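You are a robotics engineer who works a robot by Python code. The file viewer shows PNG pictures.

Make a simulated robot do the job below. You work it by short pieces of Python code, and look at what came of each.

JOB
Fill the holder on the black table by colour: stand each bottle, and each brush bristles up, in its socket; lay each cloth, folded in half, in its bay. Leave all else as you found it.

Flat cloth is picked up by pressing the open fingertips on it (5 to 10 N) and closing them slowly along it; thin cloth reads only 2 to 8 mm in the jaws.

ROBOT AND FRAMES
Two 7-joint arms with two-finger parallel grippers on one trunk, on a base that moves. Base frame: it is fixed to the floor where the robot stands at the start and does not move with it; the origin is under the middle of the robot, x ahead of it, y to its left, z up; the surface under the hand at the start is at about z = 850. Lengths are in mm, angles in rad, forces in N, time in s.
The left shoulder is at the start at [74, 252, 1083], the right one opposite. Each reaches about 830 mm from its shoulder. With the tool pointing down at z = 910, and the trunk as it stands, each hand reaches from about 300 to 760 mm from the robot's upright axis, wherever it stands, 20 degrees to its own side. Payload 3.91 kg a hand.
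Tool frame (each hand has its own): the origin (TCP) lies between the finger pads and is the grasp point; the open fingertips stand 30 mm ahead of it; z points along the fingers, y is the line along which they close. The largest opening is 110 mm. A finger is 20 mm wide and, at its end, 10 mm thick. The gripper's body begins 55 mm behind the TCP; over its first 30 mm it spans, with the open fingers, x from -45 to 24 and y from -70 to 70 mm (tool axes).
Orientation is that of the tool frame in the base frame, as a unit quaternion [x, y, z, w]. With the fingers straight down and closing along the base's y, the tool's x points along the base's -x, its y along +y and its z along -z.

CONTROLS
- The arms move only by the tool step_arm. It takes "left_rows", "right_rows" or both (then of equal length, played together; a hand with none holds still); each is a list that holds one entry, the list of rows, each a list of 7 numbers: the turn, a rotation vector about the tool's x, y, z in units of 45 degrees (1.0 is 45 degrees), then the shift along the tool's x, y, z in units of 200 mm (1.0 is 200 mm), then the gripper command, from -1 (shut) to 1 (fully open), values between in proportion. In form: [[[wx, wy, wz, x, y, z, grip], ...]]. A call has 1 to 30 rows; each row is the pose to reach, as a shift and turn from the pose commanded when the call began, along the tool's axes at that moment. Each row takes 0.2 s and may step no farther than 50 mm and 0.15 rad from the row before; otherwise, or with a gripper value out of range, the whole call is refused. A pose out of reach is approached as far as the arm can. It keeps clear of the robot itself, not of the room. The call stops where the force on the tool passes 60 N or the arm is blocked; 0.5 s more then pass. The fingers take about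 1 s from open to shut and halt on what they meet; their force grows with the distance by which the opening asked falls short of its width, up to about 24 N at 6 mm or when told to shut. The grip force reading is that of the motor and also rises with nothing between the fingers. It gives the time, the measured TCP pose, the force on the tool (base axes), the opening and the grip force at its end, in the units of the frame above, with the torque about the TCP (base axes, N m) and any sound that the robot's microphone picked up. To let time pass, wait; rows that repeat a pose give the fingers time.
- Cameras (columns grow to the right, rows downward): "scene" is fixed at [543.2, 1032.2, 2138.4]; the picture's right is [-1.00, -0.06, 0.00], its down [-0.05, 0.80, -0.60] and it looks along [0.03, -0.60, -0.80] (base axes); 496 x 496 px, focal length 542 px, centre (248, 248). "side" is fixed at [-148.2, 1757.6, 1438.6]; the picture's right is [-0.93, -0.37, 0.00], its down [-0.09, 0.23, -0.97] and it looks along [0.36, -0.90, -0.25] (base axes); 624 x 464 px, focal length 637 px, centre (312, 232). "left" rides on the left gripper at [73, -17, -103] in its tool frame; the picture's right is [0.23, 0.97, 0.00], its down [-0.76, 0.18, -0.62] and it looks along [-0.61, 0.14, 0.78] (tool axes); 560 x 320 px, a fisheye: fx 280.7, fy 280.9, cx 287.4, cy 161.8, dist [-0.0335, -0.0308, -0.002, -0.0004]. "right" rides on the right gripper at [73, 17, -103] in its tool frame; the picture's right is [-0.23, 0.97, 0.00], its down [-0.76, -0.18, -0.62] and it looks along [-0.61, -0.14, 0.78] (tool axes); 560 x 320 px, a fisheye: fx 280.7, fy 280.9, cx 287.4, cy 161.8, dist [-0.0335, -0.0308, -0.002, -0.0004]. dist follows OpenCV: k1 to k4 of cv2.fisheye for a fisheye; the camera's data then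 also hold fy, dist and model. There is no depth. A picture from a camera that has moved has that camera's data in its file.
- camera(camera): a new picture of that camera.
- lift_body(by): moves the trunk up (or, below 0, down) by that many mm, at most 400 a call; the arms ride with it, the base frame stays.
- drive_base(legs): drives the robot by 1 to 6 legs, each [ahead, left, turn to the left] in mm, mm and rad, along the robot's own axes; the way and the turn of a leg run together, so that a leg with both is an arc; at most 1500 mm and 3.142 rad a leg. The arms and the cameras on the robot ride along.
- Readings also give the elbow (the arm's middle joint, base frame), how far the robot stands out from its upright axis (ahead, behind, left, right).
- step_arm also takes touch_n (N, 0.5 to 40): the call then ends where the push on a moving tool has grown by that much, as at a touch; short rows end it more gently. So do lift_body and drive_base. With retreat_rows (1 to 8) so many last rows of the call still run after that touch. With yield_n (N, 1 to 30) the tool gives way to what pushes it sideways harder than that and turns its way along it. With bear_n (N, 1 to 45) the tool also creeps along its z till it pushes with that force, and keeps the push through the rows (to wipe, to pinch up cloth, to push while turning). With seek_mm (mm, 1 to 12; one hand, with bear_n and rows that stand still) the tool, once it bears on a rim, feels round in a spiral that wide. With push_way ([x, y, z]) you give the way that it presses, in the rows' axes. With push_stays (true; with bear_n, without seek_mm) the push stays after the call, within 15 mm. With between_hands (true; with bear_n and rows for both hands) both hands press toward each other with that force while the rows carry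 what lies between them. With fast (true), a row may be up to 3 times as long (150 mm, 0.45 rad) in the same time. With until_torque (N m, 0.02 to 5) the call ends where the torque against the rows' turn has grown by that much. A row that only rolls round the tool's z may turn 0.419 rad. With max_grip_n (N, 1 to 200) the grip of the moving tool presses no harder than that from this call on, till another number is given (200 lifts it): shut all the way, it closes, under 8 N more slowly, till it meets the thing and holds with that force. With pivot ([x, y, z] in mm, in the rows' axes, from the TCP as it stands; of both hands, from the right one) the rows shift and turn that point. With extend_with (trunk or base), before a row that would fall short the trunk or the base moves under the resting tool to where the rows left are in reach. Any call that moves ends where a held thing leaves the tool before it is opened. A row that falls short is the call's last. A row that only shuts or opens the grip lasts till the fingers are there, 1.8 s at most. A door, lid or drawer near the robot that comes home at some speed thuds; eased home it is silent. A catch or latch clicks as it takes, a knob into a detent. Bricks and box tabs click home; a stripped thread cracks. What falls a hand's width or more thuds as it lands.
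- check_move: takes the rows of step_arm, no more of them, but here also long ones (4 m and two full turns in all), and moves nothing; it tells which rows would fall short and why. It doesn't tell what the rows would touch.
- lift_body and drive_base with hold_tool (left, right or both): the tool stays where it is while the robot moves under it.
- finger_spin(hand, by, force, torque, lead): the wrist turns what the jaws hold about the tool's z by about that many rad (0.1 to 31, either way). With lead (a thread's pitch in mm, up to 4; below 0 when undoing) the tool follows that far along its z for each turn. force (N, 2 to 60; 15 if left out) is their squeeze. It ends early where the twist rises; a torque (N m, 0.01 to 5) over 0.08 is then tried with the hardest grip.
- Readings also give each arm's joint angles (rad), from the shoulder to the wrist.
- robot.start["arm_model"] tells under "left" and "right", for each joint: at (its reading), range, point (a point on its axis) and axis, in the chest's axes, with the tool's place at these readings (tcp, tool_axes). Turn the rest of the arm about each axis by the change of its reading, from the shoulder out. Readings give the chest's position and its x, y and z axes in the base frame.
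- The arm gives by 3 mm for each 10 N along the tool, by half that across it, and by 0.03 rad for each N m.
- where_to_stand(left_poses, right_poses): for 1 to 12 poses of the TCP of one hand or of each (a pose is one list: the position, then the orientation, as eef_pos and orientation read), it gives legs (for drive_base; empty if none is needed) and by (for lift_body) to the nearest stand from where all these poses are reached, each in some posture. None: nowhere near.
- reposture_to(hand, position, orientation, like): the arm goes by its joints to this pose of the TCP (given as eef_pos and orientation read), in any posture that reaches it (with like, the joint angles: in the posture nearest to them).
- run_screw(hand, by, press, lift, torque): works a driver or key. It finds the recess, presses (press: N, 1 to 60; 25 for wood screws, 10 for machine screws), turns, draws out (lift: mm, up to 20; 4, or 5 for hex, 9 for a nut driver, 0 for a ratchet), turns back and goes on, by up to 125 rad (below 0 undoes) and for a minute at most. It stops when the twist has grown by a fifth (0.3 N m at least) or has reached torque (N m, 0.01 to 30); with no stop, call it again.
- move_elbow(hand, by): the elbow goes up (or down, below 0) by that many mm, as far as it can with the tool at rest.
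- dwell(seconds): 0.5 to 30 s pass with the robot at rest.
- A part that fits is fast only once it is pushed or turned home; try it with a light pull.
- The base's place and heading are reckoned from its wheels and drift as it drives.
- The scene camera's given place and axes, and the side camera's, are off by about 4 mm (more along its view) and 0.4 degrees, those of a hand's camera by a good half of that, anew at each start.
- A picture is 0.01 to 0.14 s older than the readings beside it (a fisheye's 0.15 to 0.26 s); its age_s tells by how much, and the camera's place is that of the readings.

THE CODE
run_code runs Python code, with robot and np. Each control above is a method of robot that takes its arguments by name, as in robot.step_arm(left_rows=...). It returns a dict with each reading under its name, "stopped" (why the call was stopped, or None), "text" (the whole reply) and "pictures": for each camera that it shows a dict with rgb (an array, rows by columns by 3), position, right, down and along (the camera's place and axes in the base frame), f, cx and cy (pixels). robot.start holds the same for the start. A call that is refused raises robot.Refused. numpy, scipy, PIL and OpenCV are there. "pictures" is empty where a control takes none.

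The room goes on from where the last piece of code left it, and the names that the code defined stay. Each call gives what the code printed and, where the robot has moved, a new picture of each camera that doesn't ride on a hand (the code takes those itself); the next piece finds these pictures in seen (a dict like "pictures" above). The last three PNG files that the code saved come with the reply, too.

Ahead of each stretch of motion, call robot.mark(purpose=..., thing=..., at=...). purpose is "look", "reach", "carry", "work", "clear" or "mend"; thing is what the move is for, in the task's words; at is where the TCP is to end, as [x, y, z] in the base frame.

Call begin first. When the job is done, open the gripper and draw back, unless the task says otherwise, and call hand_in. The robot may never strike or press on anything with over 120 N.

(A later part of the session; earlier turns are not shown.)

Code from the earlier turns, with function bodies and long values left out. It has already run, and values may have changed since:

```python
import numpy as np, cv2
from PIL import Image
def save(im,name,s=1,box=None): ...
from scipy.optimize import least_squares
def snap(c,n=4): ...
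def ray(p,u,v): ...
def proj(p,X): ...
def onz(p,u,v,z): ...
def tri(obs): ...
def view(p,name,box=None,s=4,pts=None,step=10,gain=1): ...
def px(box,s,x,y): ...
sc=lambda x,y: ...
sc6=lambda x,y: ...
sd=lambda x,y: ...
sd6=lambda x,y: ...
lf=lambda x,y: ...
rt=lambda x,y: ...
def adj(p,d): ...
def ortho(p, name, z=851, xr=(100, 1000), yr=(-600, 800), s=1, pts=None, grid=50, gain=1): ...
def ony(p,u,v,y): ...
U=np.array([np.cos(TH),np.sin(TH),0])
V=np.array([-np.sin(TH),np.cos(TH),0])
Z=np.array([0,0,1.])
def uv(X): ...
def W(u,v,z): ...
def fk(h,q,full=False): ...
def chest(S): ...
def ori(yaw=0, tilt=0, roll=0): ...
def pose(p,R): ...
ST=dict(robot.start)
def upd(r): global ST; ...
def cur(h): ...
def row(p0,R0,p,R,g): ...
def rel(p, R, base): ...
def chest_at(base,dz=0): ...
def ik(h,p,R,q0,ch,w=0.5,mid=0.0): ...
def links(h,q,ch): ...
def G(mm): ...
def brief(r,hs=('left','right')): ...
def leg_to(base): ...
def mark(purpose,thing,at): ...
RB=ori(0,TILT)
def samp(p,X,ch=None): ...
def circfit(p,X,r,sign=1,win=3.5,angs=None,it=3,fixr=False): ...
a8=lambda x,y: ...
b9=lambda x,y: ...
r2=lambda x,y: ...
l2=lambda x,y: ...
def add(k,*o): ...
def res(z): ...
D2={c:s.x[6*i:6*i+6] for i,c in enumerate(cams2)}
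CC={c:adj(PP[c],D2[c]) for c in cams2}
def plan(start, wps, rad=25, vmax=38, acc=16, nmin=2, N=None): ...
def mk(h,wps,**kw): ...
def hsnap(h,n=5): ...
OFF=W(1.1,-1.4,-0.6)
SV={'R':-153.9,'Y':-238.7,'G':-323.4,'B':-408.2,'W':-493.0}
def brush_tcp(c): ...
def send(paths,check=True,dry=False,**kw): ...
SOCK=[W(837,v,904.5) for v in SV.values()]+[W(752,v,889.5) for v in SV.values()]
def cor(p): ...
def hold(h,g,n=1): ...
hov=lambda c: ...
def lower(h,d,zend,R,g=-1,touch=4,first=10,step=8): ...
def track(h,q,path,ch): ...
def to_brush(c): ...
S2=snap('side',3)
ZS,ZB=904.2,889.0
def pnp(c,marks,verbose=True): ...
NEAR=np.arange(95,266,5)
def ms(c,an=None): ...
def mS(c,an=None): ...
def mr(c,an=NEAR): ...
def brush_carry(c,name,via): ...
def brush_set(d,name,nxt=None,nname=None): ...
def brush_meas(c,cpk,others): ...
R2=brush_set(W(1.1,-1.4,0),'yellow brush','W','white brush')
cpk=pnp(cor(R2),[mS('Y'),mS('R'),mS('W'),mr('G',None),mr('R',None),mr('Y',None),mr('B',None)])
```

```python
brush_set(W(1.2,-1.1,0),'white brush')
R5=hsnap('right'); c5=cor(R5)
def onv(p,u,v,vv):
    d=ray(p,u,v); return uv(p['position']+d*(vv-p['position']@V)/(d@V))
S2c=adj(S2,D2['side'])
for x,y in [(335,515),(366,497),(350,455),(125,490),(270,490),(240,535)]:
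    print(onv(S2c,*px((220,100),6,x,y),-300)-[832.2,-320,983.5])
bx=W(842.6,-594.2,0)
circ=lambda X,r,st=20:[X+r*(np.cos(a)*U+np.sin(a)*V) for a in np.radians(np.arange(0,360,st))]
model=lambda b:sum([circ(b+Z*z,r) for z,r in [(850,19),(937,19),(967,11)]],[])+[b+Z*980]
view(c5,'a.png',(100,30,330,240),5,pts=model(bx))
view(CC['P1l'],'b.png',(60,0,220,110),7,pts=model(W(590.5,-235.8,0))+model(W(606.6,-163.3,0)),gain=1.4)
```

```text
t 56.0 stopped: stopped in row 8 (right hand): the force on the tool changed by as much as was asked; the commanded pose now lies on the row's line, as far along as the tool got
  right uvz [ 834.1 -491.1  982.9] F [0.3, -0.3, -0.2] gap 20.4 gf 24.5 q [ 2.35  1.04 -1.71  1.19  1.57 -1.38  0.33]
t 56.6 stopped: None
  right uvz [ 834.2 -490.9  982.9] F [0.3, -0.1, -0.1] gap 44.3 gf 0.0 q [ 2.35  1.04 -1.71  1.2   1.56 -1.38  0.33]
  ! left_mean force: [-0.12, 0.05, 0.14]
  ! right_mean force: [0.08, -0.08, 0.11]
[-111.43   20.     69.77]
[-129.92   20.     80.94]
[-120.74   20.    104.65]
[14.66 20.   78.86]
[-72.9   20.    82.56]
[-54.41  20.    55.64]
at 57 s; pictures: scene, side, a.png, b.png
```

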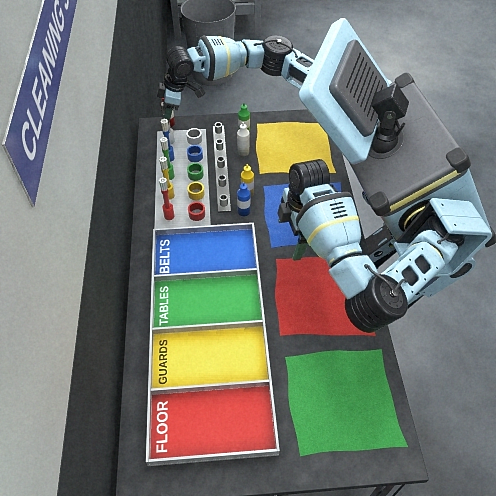

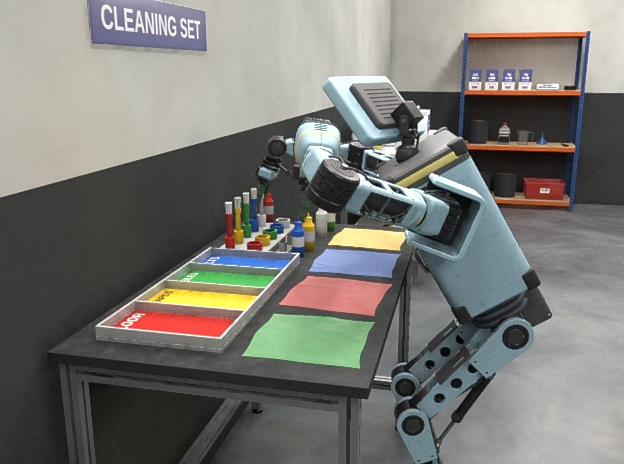

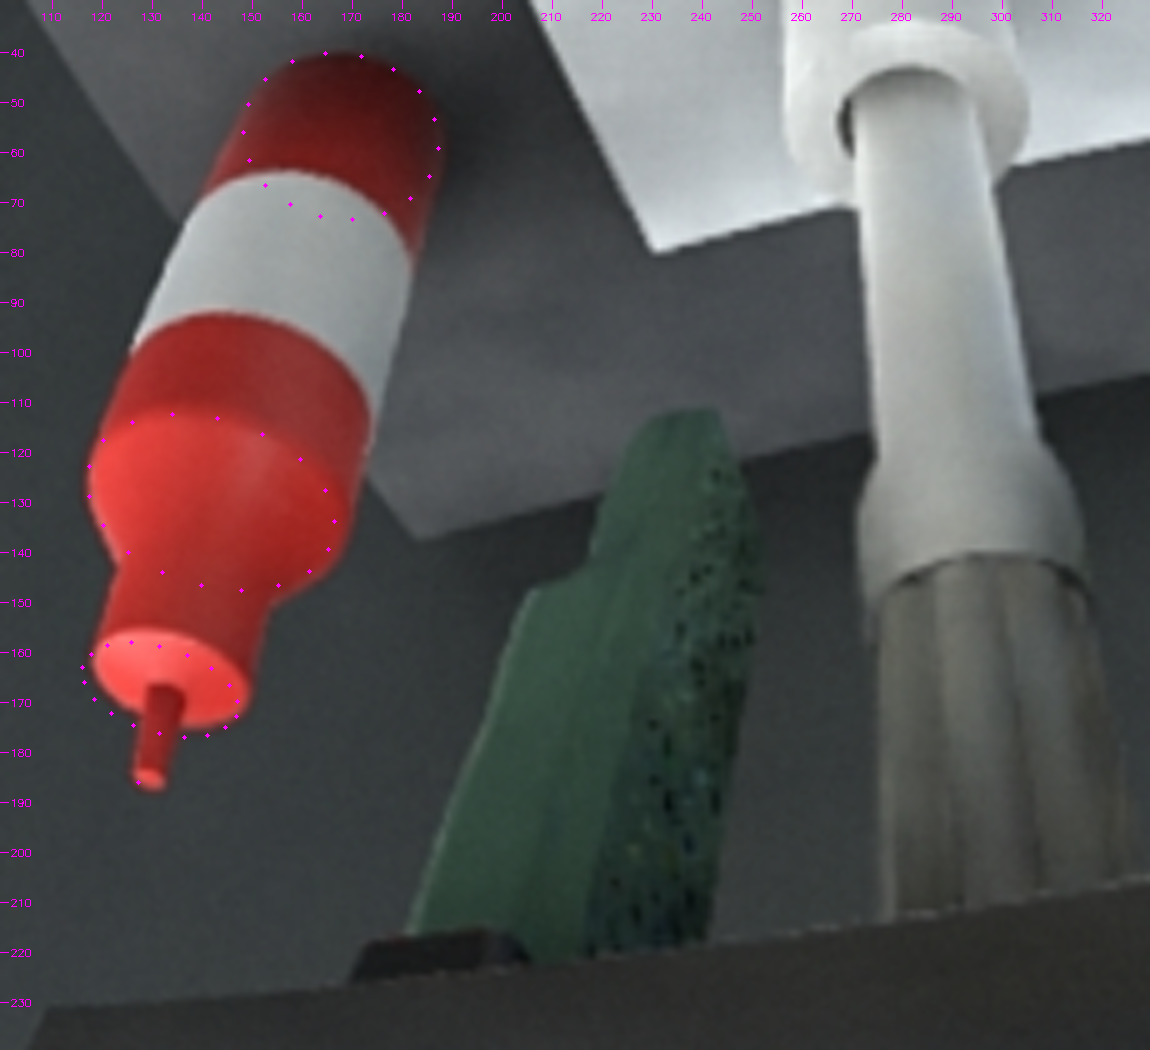

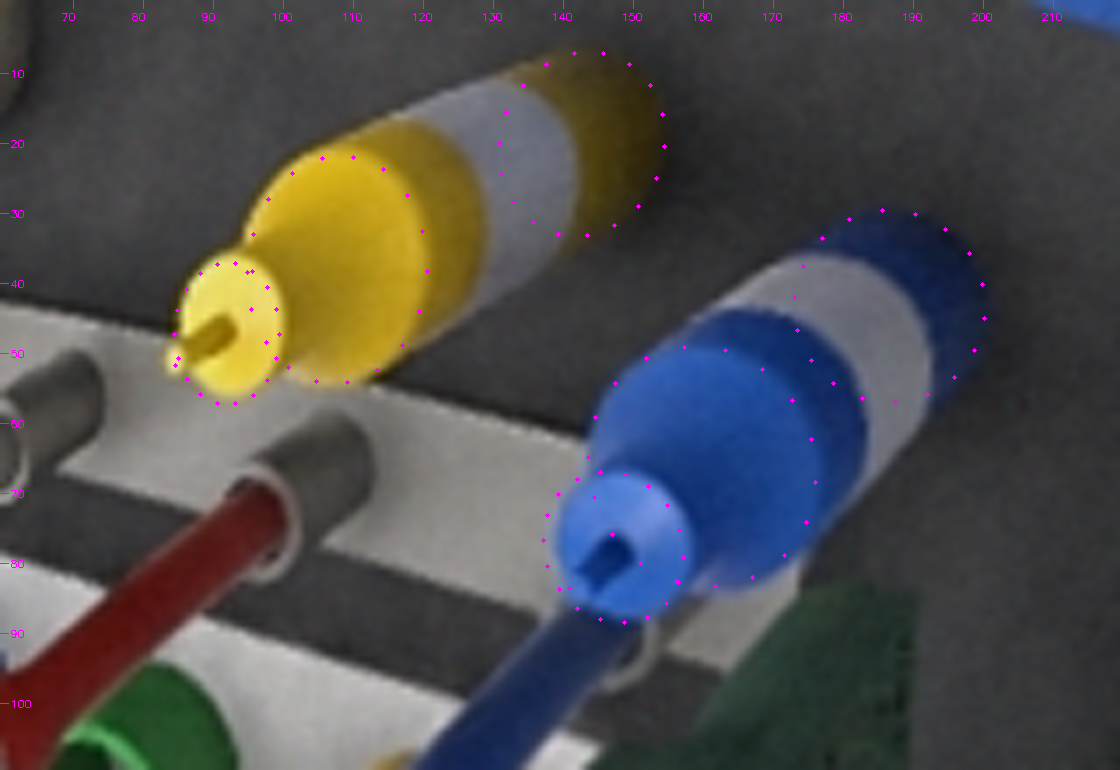

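```python
BOT={'R':(843.0,-593.6),'B':(606.6,-163.3),'Y':(590.5,-235.8),'W':(588.5,-430.0),'G':(578.8,-524.1)}
GPB=np.array([0,0,10.])
def bot_tcp(u,v,lift=0): return W(u,v,922+lift)-OFF-RB@GPB
def elb(pa,h='right'):
    ch=chest(ST); qs=track(h,ST[h+'_joint angles'],pa,ch); E=np.array([uv(links(h,q,ch)[3]) for q in qs])
    print('elbow low',E[np.argmin(E[:,2])].round(0),'end',E[-1].round(0),'qmin',qs.min(0),'qmax',qs.max(0)); return E
pg=bot_tcp(*BOT['R']); p_,_=cur('right')
pa=plan((p_,RB,G(44)),[(p_-RB[:,2]*86,RB,G(46),25),(pg-RB[:,2]*130,RB,G(62),35),(pg,RB,G(62))])
E=elb(pa)
assert E[:,2].min()>1060
mark('reach','red bottle',pg)
r=send({'right':pa}); print('elbow',uv(np.array(r['right_elbow'])))
R2=hsnap('right'); view(cor(R2),'c.png',s=2,step=20,pts=SOCK+model(W(*BOT['R'],0)))
```

```text
elbow low [ 472. -569. 1106.] end [ 472. -569. 1106.] qmin [ 2.25  1.04 -1.72  0.93  1.56 -1.56  0.02] qmax [ 2.51  1.14 -1.68  1.24  1.63 -1.27  0.35]
t 59.5 stopped: None
  right uvz [ 838.7 -592.7  932.4] F [0.1, 0.0, 0.1] gap 62.8 gf 0.0 q [ 2.24  1.07 -1.71  0.93  1.63 -1.28  0.02]
elbow [ 471.85 -569.44 1105.  ]
at 59 s; pictures: scene, side, c.png
```

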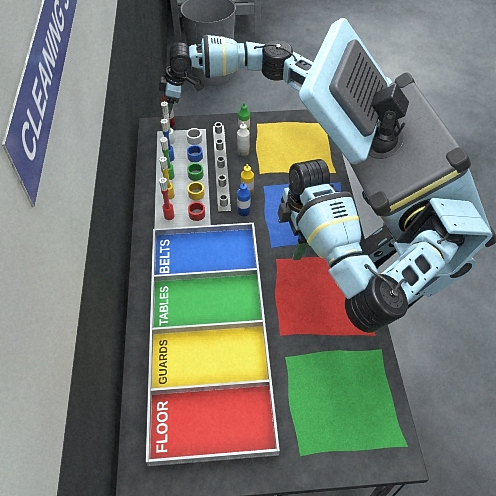

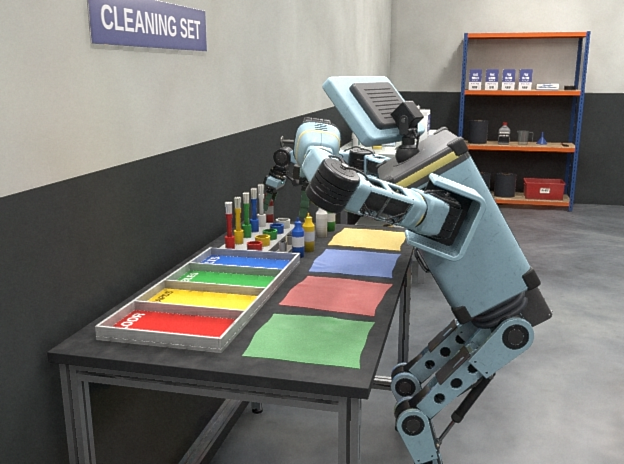

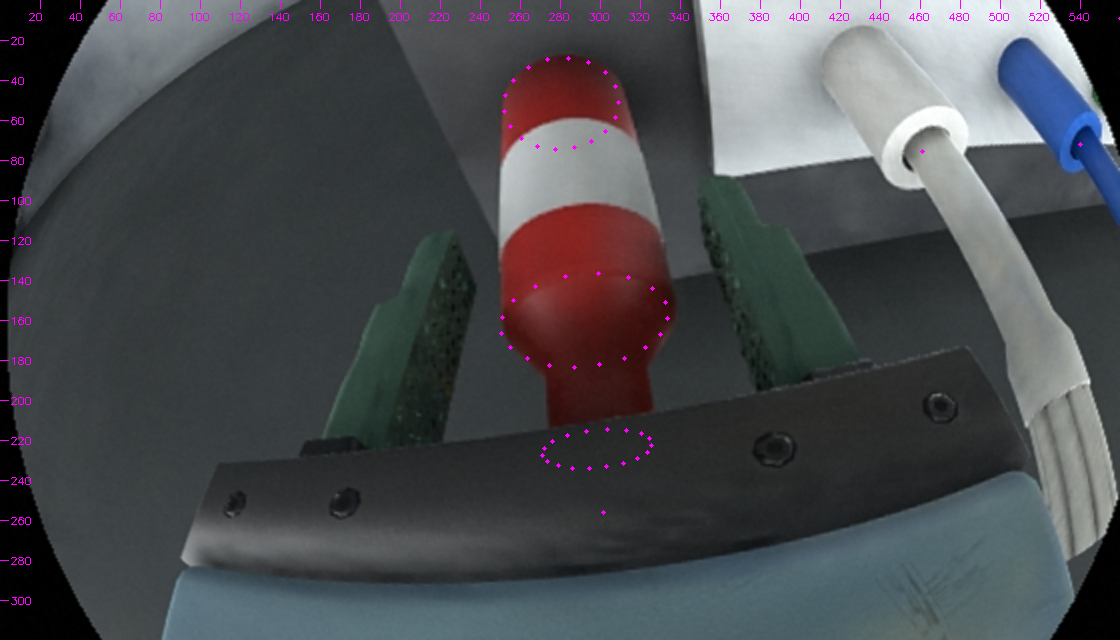

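```python
def bot_carry(c,name,via,lift=62):
    global ZPICK
    p_,_=cur('right'); ZPICK=p_[2]
    r=send({'right':hold('right',-1)},check=False)
    assert 34<r['right_finger_gap']<43
    ph=bot_tcp(752,SV[c],50)+W(0.8,0.8,0)
    mark('carry',name,ph-Z*42)
    pa=mk('right',[(p_+Z*lift,RB,-1,28)]+[(W(u,v,p_[2]+lift),RB,-1,40) for u,v in via]+[(ph,RB,-1)])
    E=elb(pa); assert E[:,2].min()>1050
    return send({'right':pa})
def bot_meas(c,others):
    R3=hsnap('right'); c3=pnp(cor(R3),[ms(o,NEAR) for o in 'RYGBW']+[mS(o) for o in others]+[mS(c,np.arange(115,246,4))],verbose=False)
    zt=850+R3['tcp'][2]-ZPICK
    Xh,rh,eh,nh=circfit(c3,W(752,SV[c],ZB),21.2,angs=np.arange(120,241,3),fixr=True,win=2.5)
    X0=onz(c3,*proj(c3,Xh-U*20),zt); ts=np.arange(0,12,.1); I=samp(c3,X0+U*ts[:,None]).sum(-1); g=I[10:]-I[:-10]; k=np.argmax(np.abs(g)); t=ts[5:-5][k]
    Xt,rt_,et,nn=circfit(c3,X0+U*(t+19.7),19.7,sign=-np.sign(g[k]),angs=np.arange(135,226,3),fixr=True,win=1.8,it=1)
    print('hole',uv(Xh),round(eh,2),nh,'foot',uv(Xt),round(et,2),nn,'move',uv(Xh-Xt)[:2])
    view(c3,'a.png',(225,0,345,80),8,pts=circ(Xh,21.2,10)+circ(Xt,19.7,10))
    ims=[]
    for cam in('side','scene'):
        s_=adj(snap(cam,10),D2[cam]); q=proj(s_,W(752,SV[c],ZB)).astype(int)
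        view(s_,'t.png',(q[0]-16,q[1]-28,q[0]+16,q[1]+16),14,pts=[W(752,SV[c],z) for z in (ZB,zt,zt+40)],gain=1.2); ims.append(np.array(Image.open('t.png')))
    Image.fromarray(np.hstack(ims)).save('b.png'); import os; os.remove('t.png')
    view(c3,'c.png',s=2,step=20,pts=SOCK)
    d=Xh-Xt; d[2]=0; return d
r=bot_carry('R','red bottle',[(752,-570),(750,-215)])
d=bot_meas('R',['Y','G','B'])
```

```text
t 60.5 stopped: None
  right uvz [ 838.8 -592.5  932.3] F [0.1, 0.2, -0.2] gap 39.3 gf 24.6 q [ 2.24  1.07 -1.71  0.93  1.63 -1.28  0.02]
  ! left_mean force: [-0.16, -0.02, -0.01]
  ! right_mean force: [-0.07, 0.04, 0.13]
elbow low [ 472. -569. 1108.] end [ 553. -428. 1156.] qmin [ 2.26  0.57 -1.71  0.9   1.49 -1.47  0.01] qmax [ 2.43  1.32 -1.69  1.74  1.63 -1.29  1.22]
t 64.4 stopped: None
  right uvz [ 749.7 -151.   980.7] F [-0.1, 0.0, -1.4] gap 39.3 gf 23.4 q [ 2.36  0.56 -1.7   1.6   1.49 -1.47  1.23]
hole [ 751.98 -153.9   889.  ] 0.07 40 foot [ 750.58 -152.88  898.3 ] 0.46 18 move [ 1.4  -1.02]
at 64 s; pictures: scene, side, a.png, b.png, c.png
```

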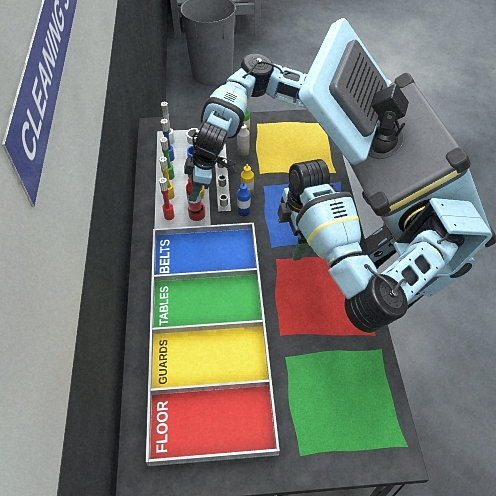

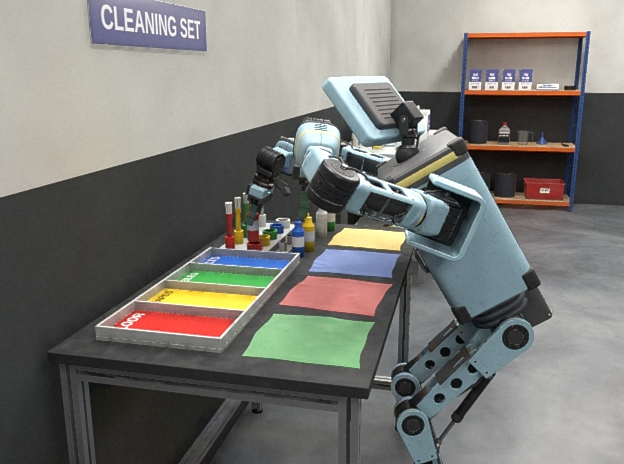

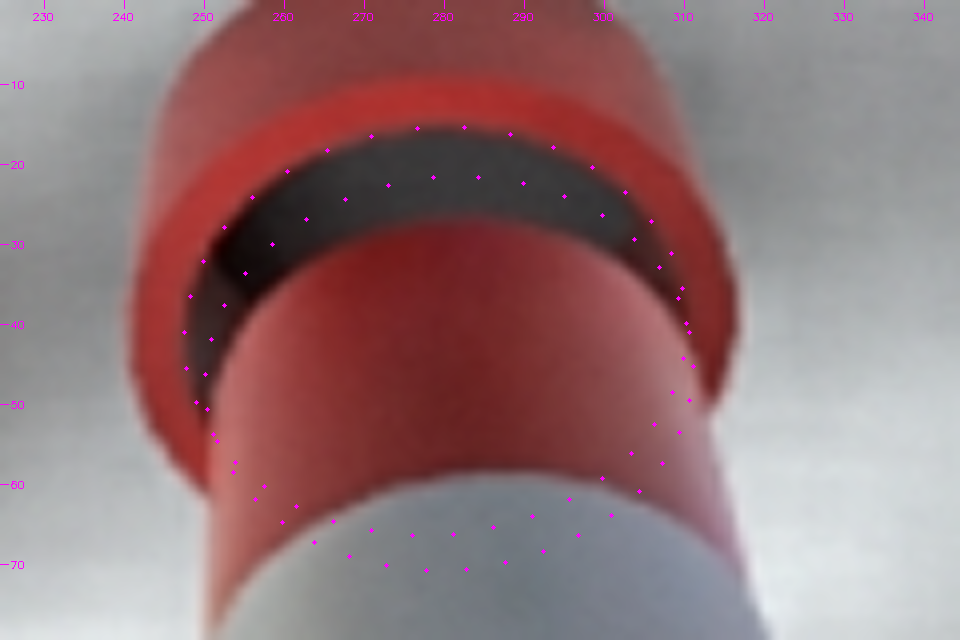

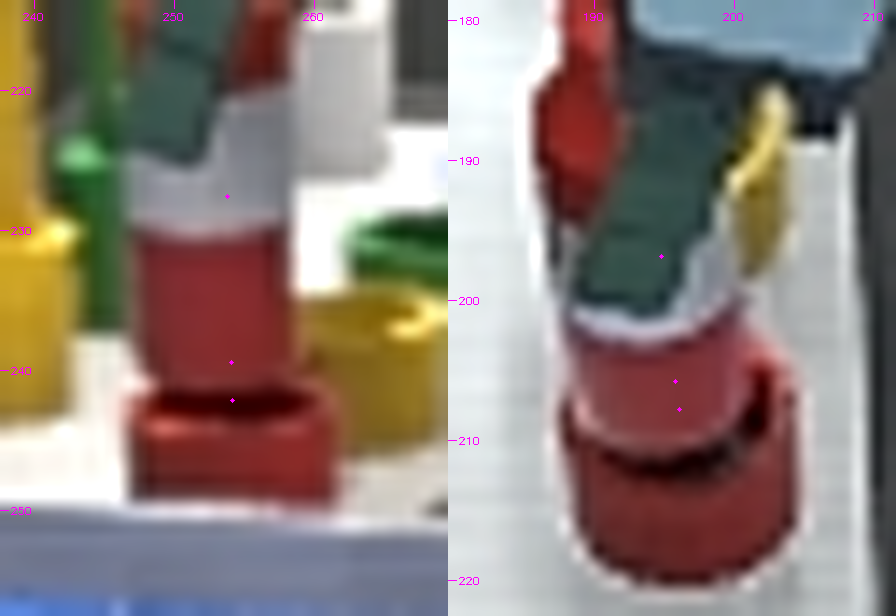

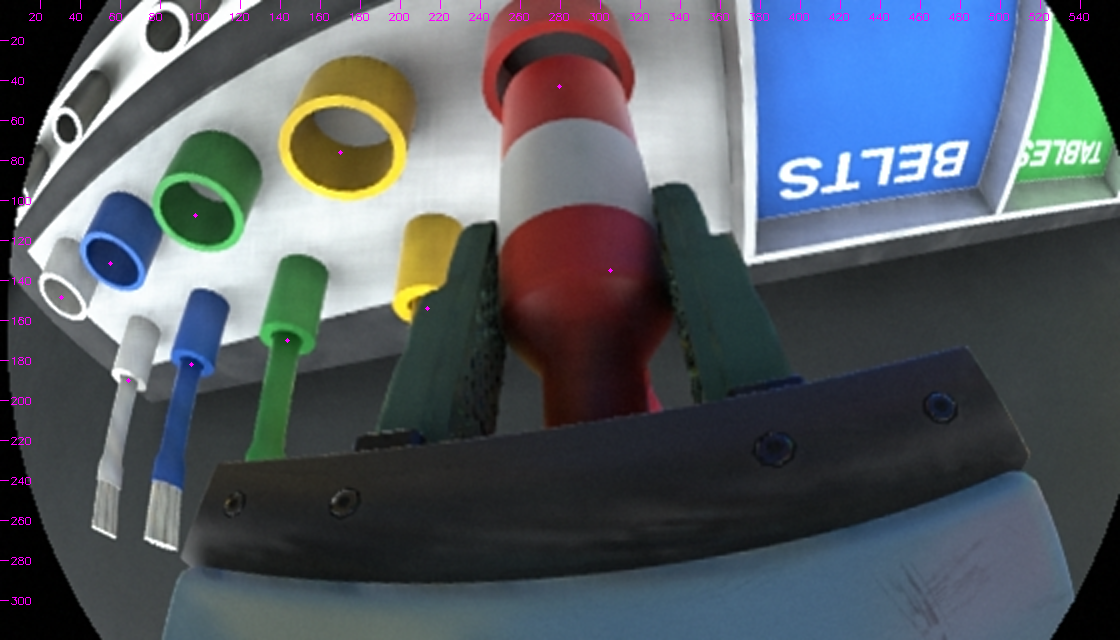

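```python
def circfit(p,X,r,sign=1,win=3.5,angs=None,it=3,fixr=False):
    X=np.array(X,float); 
    A=np.radians(np.arange(0,360,6) if angs is None else angs)
    dirs=np.cos(A)[:,None]*U+np.sin(A)[:,None]*V
    for k in range(it):
        rs=np.arange(max(r-win,1),r+win,0.1)
        I=samp(p,X+dirs[:,None,:]*rs[None,:,None]); dI=I[:,10:]-I[:,:-10]
        g=dI.sum(-1)*sign if sign else np.linalg.norm(dI,axis=-1); rr=rs[5:-5]
        ok=~np.isnan(g).any(1); g=g[ok]; d=dirs[ok]
        w=np.clip(g-0.5*g.max(1,keepdims=True),0,None); st=g.max(1)
        keep=(st>0.35*np.percentile(st,75))&(w.sum(1)>0)
        re=(w*rr).sum(1)[keep]/w.sum(1)[keep]; pts=X+d[keep]*re[:,None]
        s=least_squares(lambda c:np.hypot(pts[:,0]-c[0],pts[:,1]-c[1])-(r if fixr else c[2]),[X[0],X[1],r],loss='cauchy',f_scale=0.3)
        X[:2]=s.x[:2]; r=r if fixr else s.x[2]; win=max(win*0.75,2.2)
    return X,r,float(np.median(np.abs(s.fun))),int(keep.sum())
def bot_meas(c,others):
    R3=hsnap('right'); c3=pnp(cor(R3),[ms(o,NEAR) for o in 'RYGBW']+[mS(o) for o in others]+[mS(c,np.arange(115,246,4))],verbose=False)
    zt=850+R3['tcp'][2]-ZPICK
    Xh,rh,eh,nh=circfit(c3,W(752,SV[c],ZB),21.2,angs=np.arange(120,241,3),fixr=True,win=2.5)
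    Xg=R3['tcp']+R3['R']@GPB+(c3['position']-R3['position']); Xg[2]=zt
    Xt,rt_,et,nn=circfit(c3,Xg,19.7,sign=0,angs=np.arange(135,226,3),fixr=True,win=3.5)
    print('guess',uv(Xg),'hole',uv(Xh),round(eh,2),nh,'foot',uv(Xt),round(et,2),nn,'move',uv(Xh-Xt)[:2])
    for dz in (32,65):
        Xl,rl,el,nl=circfit(c3,Xt+Z*dz,20,sign=0,angs=np.arange(130,231,3),fixr=True,win=4); print('  label edge',dz,uv(Xl),round(el,2),'move',uv(Xh-Xl)[:2])
    view(c3,'a.png',(225,0,345,110),7,pts=circ(Xh,21.2,10)+circ(Xt,19.7,10))
    ims=[]
    for cam in('side','scene'):
        s_=adj(snap(cam,10),D2[cam]); q=proj(s_,W(752,SV[c],ZB)).astype(int)
        view(s_,'t.png',(q[0]-16,q[1]-28,q[0]+16,q[1]+16),14,pts=[W(752,SV[c],z) for z in (ZB,zt,zt+40)],gain=1.2); ims.append(np.array(Image.open('t.png')))
    Image.fromarray(np.hstack(ims)).save('b.png'); import os; os.remove('t.png')
    d=Xh-Xt; d[2]=0; return d
d=bot_meas('R',['Y','G','B'])
```

```text
guess [ 754.71 -155.05  898.3 ] hole [ 751.97 -153.9   889.  ] 0.06 41 foot [ 754.39 -153.35  898.3 ] 0.05 31 move [-2.42 -0.54]
  label edge 32 [ 757.16 -153.74  930.3 ] 0.06 move [-5.19 -0.15]
  label edge 65 [ 757.47 -153.74  963.3 ] 0.1 move [-5.5  -0.16]
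at 64 s; pictures: a.png, b.png
```

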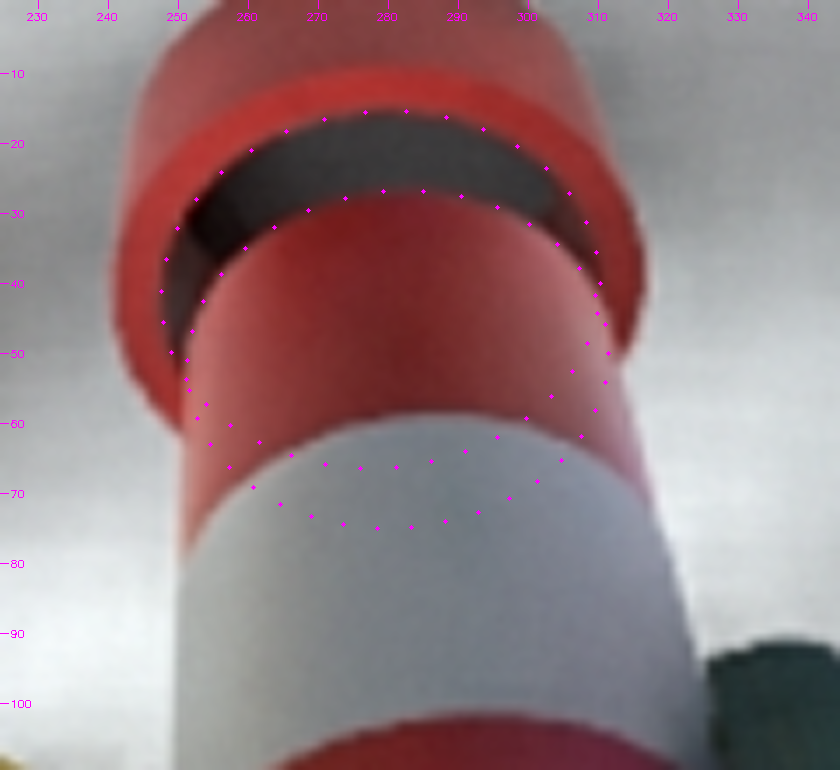

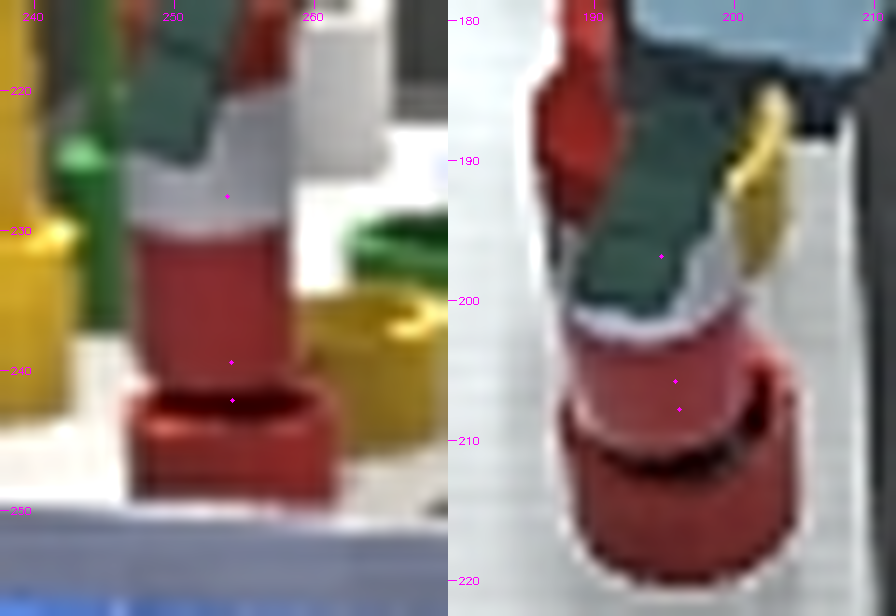

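```python
def bot_set(d,name,nxt=None,nname=None,up=82):
    r=lower('right',d,ZPICK+5,RB,first=3,step=7.5)
    z=r['right_eef_pos'][2]
    if z>ZPICK+15: print('NOT SEATED'); return None
    mark('clear',name,cur('right')[0])
    r=send({'right':hold('right',G(56))},check=False)
    if nxt:
        pg=bot_tcp(*BOT[nxt]); p_,_=cur('right')
        pa=plan((p_,RB,G(56)),[(p_-RB[:,2]*up,RB,G(56),28),(pg-RB[:,2]*(up+10),RB,G(56),28),(pg,RB,G(56))])
        E=elb(pa); assert E[:,2].min()>1050
        mark('reach',nname,pg); r=send({'right':pa}); print('elbow',uv(np.array(r['right_elbow'])))
        R2=hsnap('right'); view(cor(R2),'c.png',s=2,step=20,pts=SOCK+model(W(*BOT[nxt],0))); return R2
R2=bot_set(W(-2.9,-0.5,0),'red bottle','B','blue bottle')
```

```text
t 66.8 stopped: stopped in row 7 (right hand): the force on the tool changed by as much as was asked; the commanded pose now lies on the row's line, as far along as the tool got
  right uvz [ 747.  -150.9  942.5] F [-0.2, 0.3, 0.4] gap 39.3 gf 24.0 q [ 2.3   0.57 -1.73  1.64  1.43 -1.41  1.26]
t 67.5 stopped: None
  right uvz [ 747.  -151.   942.5] F [-0.2, 0.1, 0.2] gap 56.3 gf 0.0 q [ 2.3   0.57 -1.73  1.65  1.43 -1.41  1.26]
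  ! left_mean force: [0.07, -0.11, 0.21]
  ! right_mean force: [-0.19, 0.19, 0.26]
elbow low [ 556. -431. 1141.] end [ 540. -469. 1145.] qmin [ 2.32  0.57 -1.74  1.65  1.4  -1.59  1.26] qmax [ 2.5   0.7  -1.62  2.22  1.62 -1.42  1.69]
t 69.9 stopped: None
  right uvz [ 602.5 -162.4  932.3] F [0.0, -0.1, 0.5] gap 56.3 gf 0.1 q [ 2.35  0.7  -1.74  2.2   1.4  -1.48  1.69]
elbow [ 539.57 -468.92 1145.  ]
at 70 s; pictures: scene, side, c.png
```

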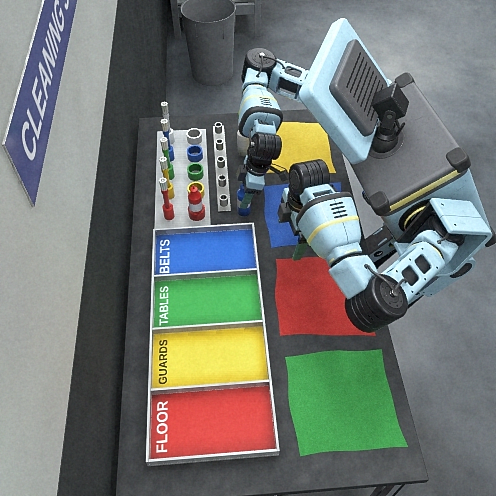

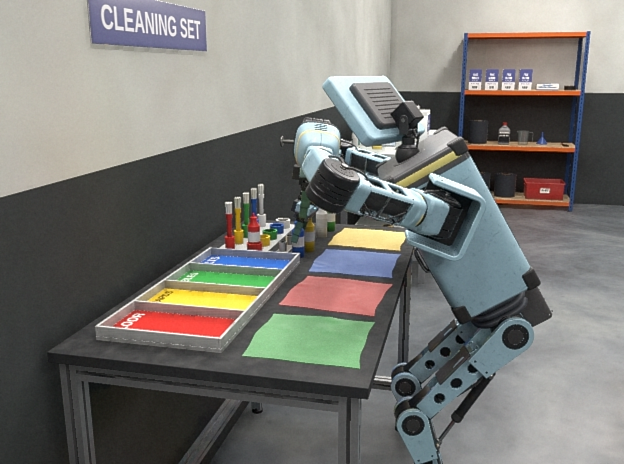

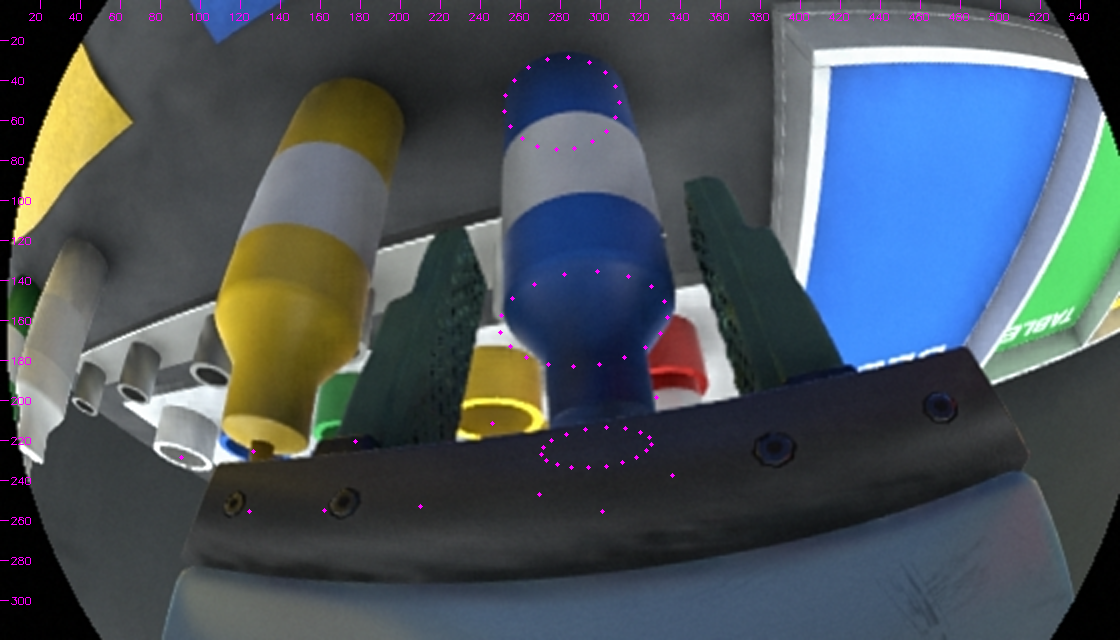

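```python
r=bot_carry('B','blue bottle',[(680,-190),(735,-340)])
d=bot_meas('B',['W','G'])
```

```text
t 70.7 stopped: None
  right uvz [ 602.5 -162.3  932.7] F [-0.1, -0.1, 0.0] gap 39.3 gf 23.9 q [ 2.35  0.7  -1.74  2.2   1.4  -1.48  1.69]
  ! left_mean force: [-0.17, 0.08, 0.25]
  ! right_mean force: [-0.02, 0.08, 0.36]
elbow low [ 445. -590. 1127.] end [ 445. -590. 1127.] qmin [ 2.36  0.7  -1.72  1.73  1.43 -1.55  0.74] qmax [ 2.44  1.16 -1.66  2.19  1.54 -1.44  1.68]
t 73.4 stopped: None
  right uvz [ 749.5 -405.5  982.1] F [-0.2, 0.1, -1.1] gap 39.3 gf 23.9 q [ 2.4   1.16 -1.71  1.73  1.5  -1.44  0.74]
guess [ 751.58 -405.92  899.8 ] hole [ 751.92 -408.27  889.  ] 0.05 30 foot [ 751.37 -403.06  899.8 ] 0.05 31 move [ 0.56 -5.21]
  label edge 32 [ 753.8  -404.08  931.8 ] 0.08 move [-1.88 -4.19]
  label edge 65 [ 753.89 -404.65  964.8 ] 0.1 move [-1.97 -3.63]
at 73 s; pictures: scene, side, a.png, b.png
```

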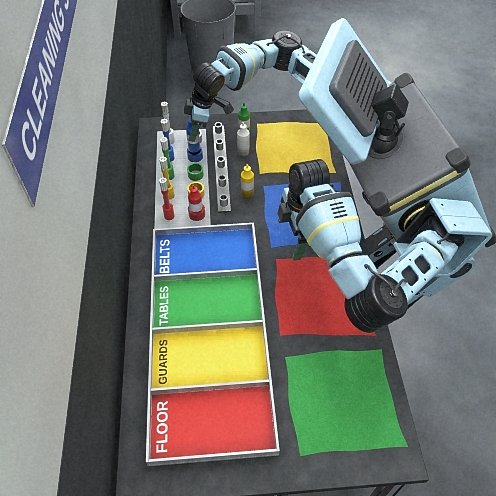

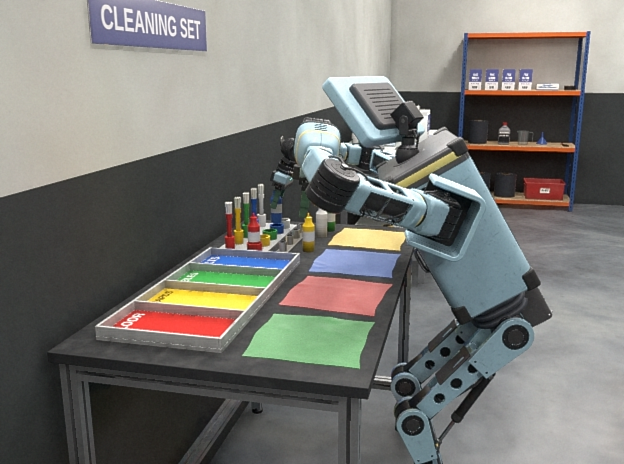

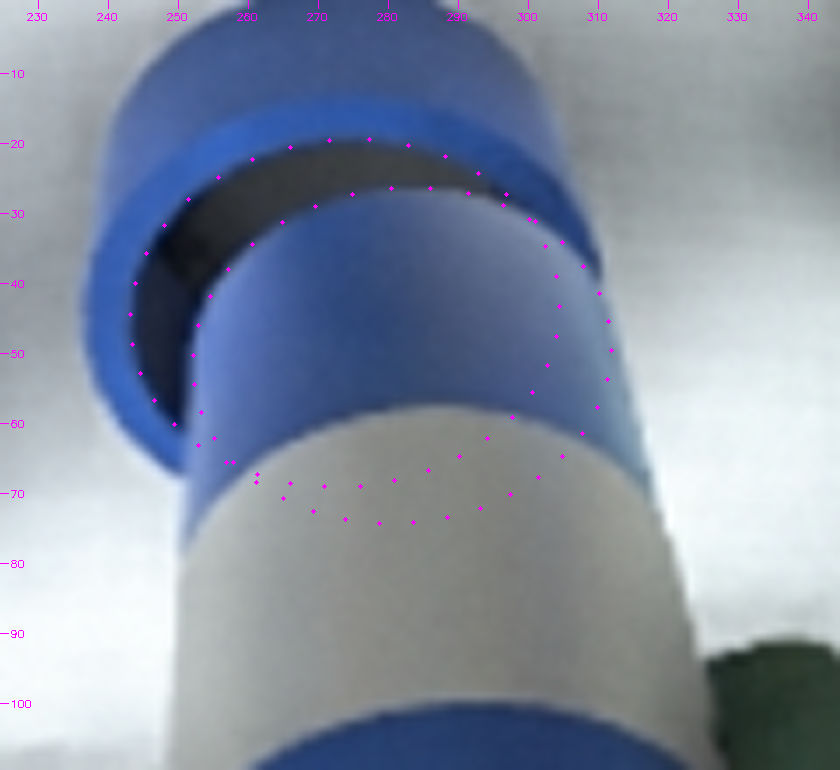

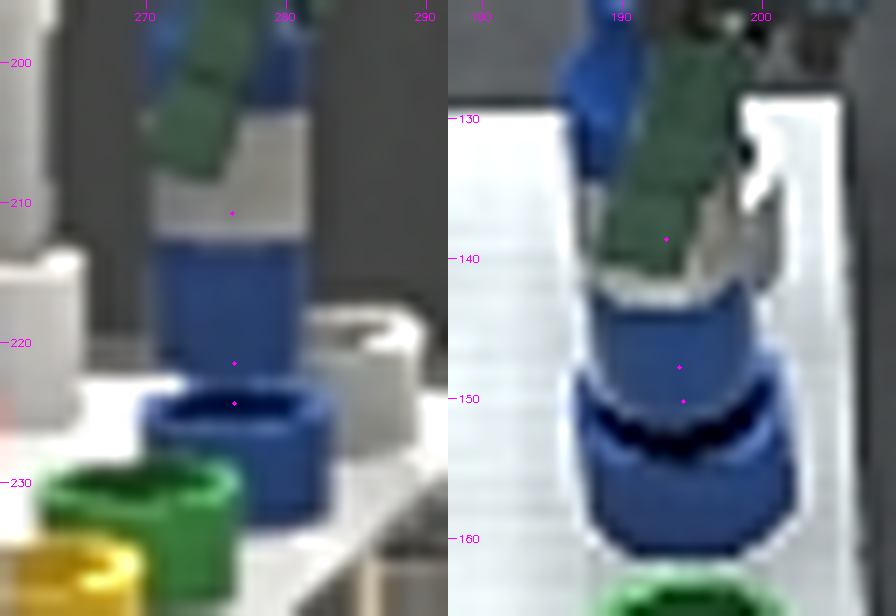

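```python
R2=bot_set(W(-0.3,-5.0,0),'blue bottle','W','white bottle',up=88)
```

```text
t 74.9 stopped: stopped in row 4 (right hand): the force on the tool changed by as much as was asked; the commanded pose now lies on the row's line, as far along as the tool got
  right uvz [ 748.5 -410.2  971.4] F [-0.8, 0.4, -0.3] gap 39.3 gf 23.8 q [ 2.38  1.18 -1.71  1.74  1.48 -1.43  0.74]
NOT SEATED
at 75 s; pictures: scene, side
```

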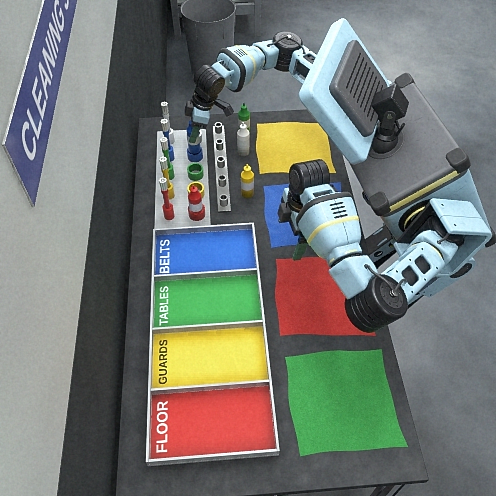

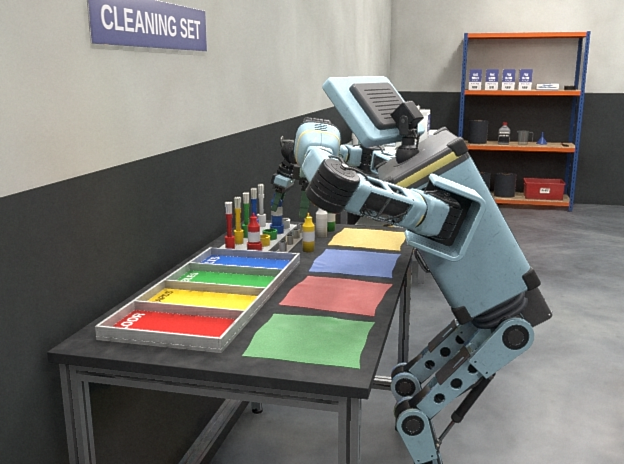

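```python
print(ST['right_wrist_torque'],ST['right_contact_force'])
d=bot_meas('B',['W','G'])
R3=hsnap('right'); c3=cor(R3)
Xo,ro,eo,no=circfit(c3,W(752,SV['B']-2,ZB),25.5,sign=0,angs=np.r_[np.arange(60,110,3),np.arange(250,300,3)],win=3); print('outer',uv(Xo),ro,eo,no)
view(c3,'c.png',(230,10,340,110),9,gain=1.5)
```

```text
[0.06, -0.01, 0.0] [-0.8, 0.4, -0.3]
guess [ 751.83 -412.79  889.1 ] hole [ 751.92 -408.13  889.  ] 0.1 33 foot [ 750.33 -408.    889.1 ] 0.14 27 move [ 1.59 -0.13]
  label edge 32 [ 754.45 -411.83  921.1 ] 0.08 move [-2.53  3.7 ]
  label edge 65 [ 754.42 -412.36  954.1 ] 0.08 move [-2.5   4.23]
outer [ 752.43 -409.63  889.  ] 23.559793393375806 0.09610049042668223 31
at 75 s; pictures: a.png, b.png, c.png
```

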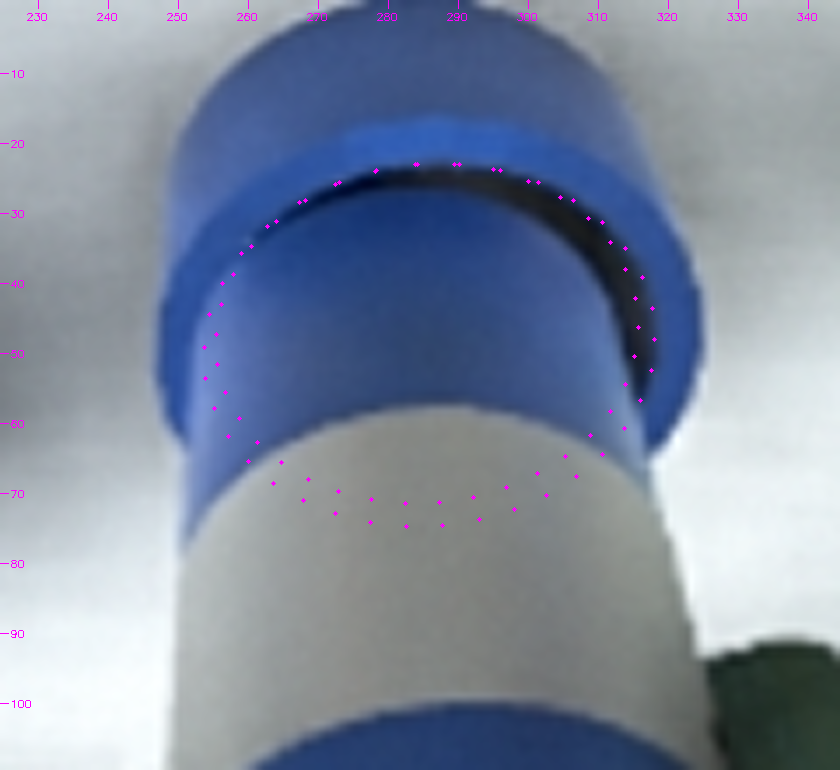

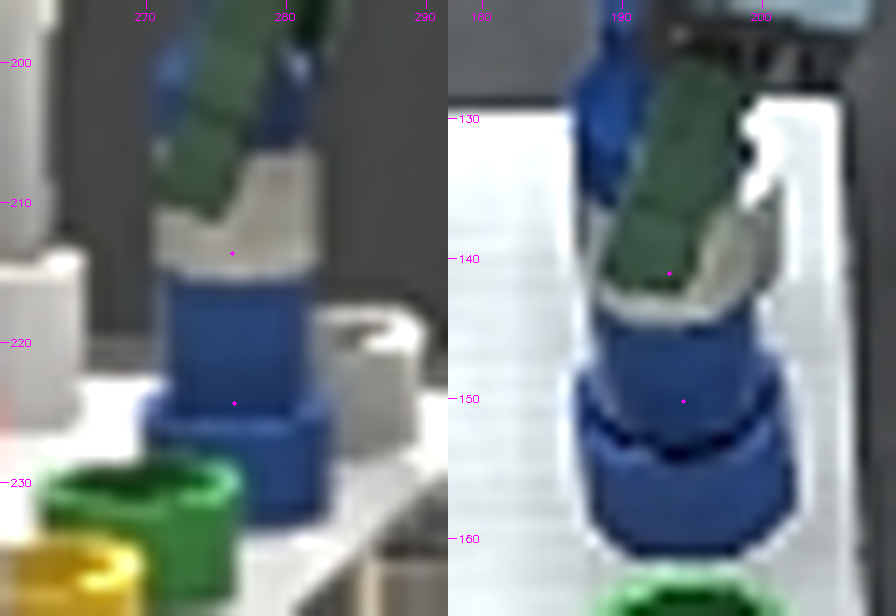

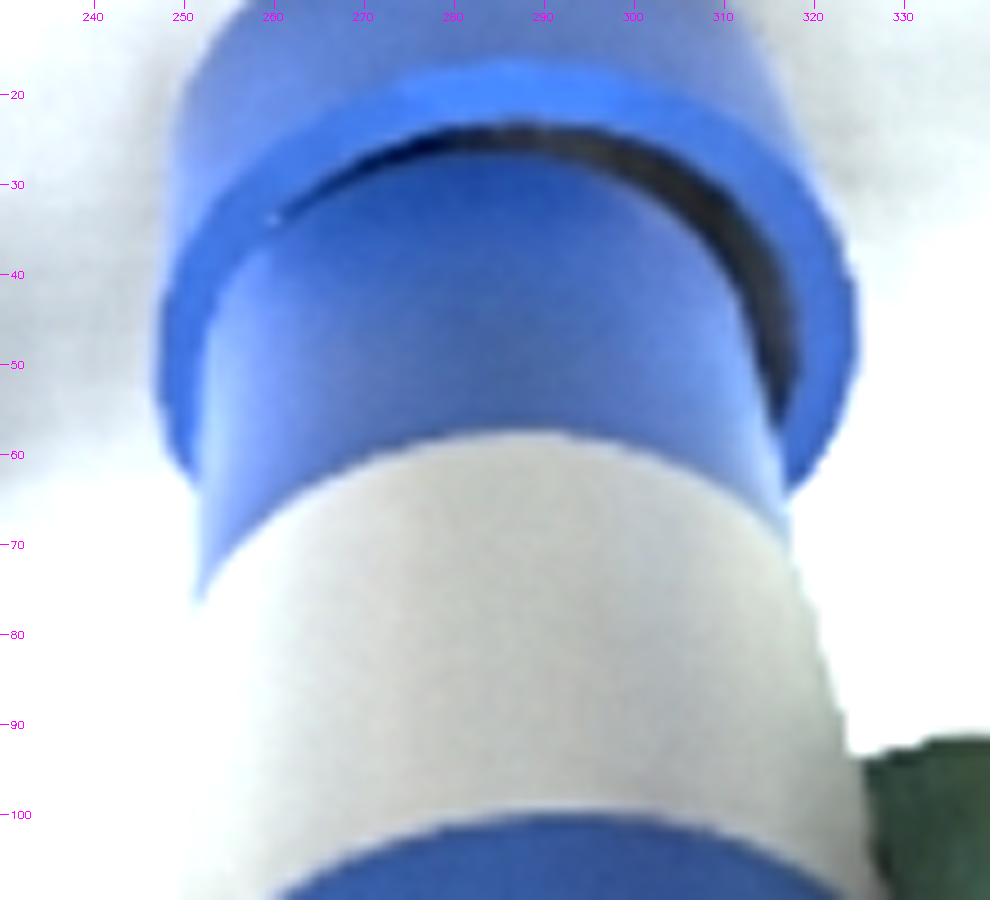

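```python
mark('mend','blue bottle',cur('right')[0]-Z*29)
def bot_set(d,name,nxt=None,nname=None,up=82,first=3):
    r=lower('right',d,ZPICK+5,RB,first=first,step=7.5)
    z=r['right_eef_pos'][2]
    if z>ZPICK+15: print('NOT SEATED'); return None
    mark('clear',name,cur('right')[0])
    r=send({'right':hold('right',G(56))},check=False)
    if nxt:
        pg=bot_tcp(*BOT[nxt]); p_,_=cur('right')
        pa=plan((p_,RB,G(56)),[(p_-RB[:,2]*up,RB,G(56),28),(pg-RB[:,2]*(up+10),RB,G(56),28),(pg,RB,G(56))])
        E=elb(pa); assert E[:,2].min()>1050
        mark('reach',nname,pg); r=send({'right':pa}); print('elbow',uv(np.array(r['right_elbow'])))
        R2=hsnap('right'); view(cor(R2),'c.png',s=2,step=20,pts=SOCK+model(W(*BOT[nxt],0))); return R2
R2=bot_set(W(-0.5,2.1,0),'blue bottle','W','white bottle',up=88,first=-0.5)
```

```text
t 77.2 stopped: stopped in row 6 (right hand): the force on the tool changed by as much as was asked; the commanded pose now lies on the row's line, as far along as the tool got
  right uvz [ 748.9 -408.6  942.2] F [-0.4, 0.2, 0.3] gap 39.3 gf 23.6 q [ 2.32  1.18 -1.72  1.76  1.44 -1.36  0.76]
t 77.7 stopped: None
  right uvz [ 748.9 -408.5  942.2] F [0.1, 0.1, 0.1] gap 56.3 gf 0.0 q [ 2.32  1.18 -1.72  1.76  1.44 -1.37  0.76]
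  ! left_mean force: [-0.21, 0.01, 0.11]
  ! right_mean force: [0.06, 0.1, 0.14]
elbow low [ 316. -653. 1083.] end [ 316. -653. 1083.] qmin [ 2.33  1.19 -1.75  1.76  1.39 -1.71  0.76] qmax [ 2.57  1.62 -1.57  2.38  1.63 -1.39  0.92]
t 80.5 stopped: None
  right uvz [ 584.1 -428.6  932. ] F [-0.2, -0.4, -0.1] gap 56.3 gf 0.0 q [ 2.26  1.61 -1.61  2.35  1.4  -1.46  0.92]
elbow [ 315.73 -653.71 1084.9 ]
at 81 s; pictures: scene, side, c.png
```

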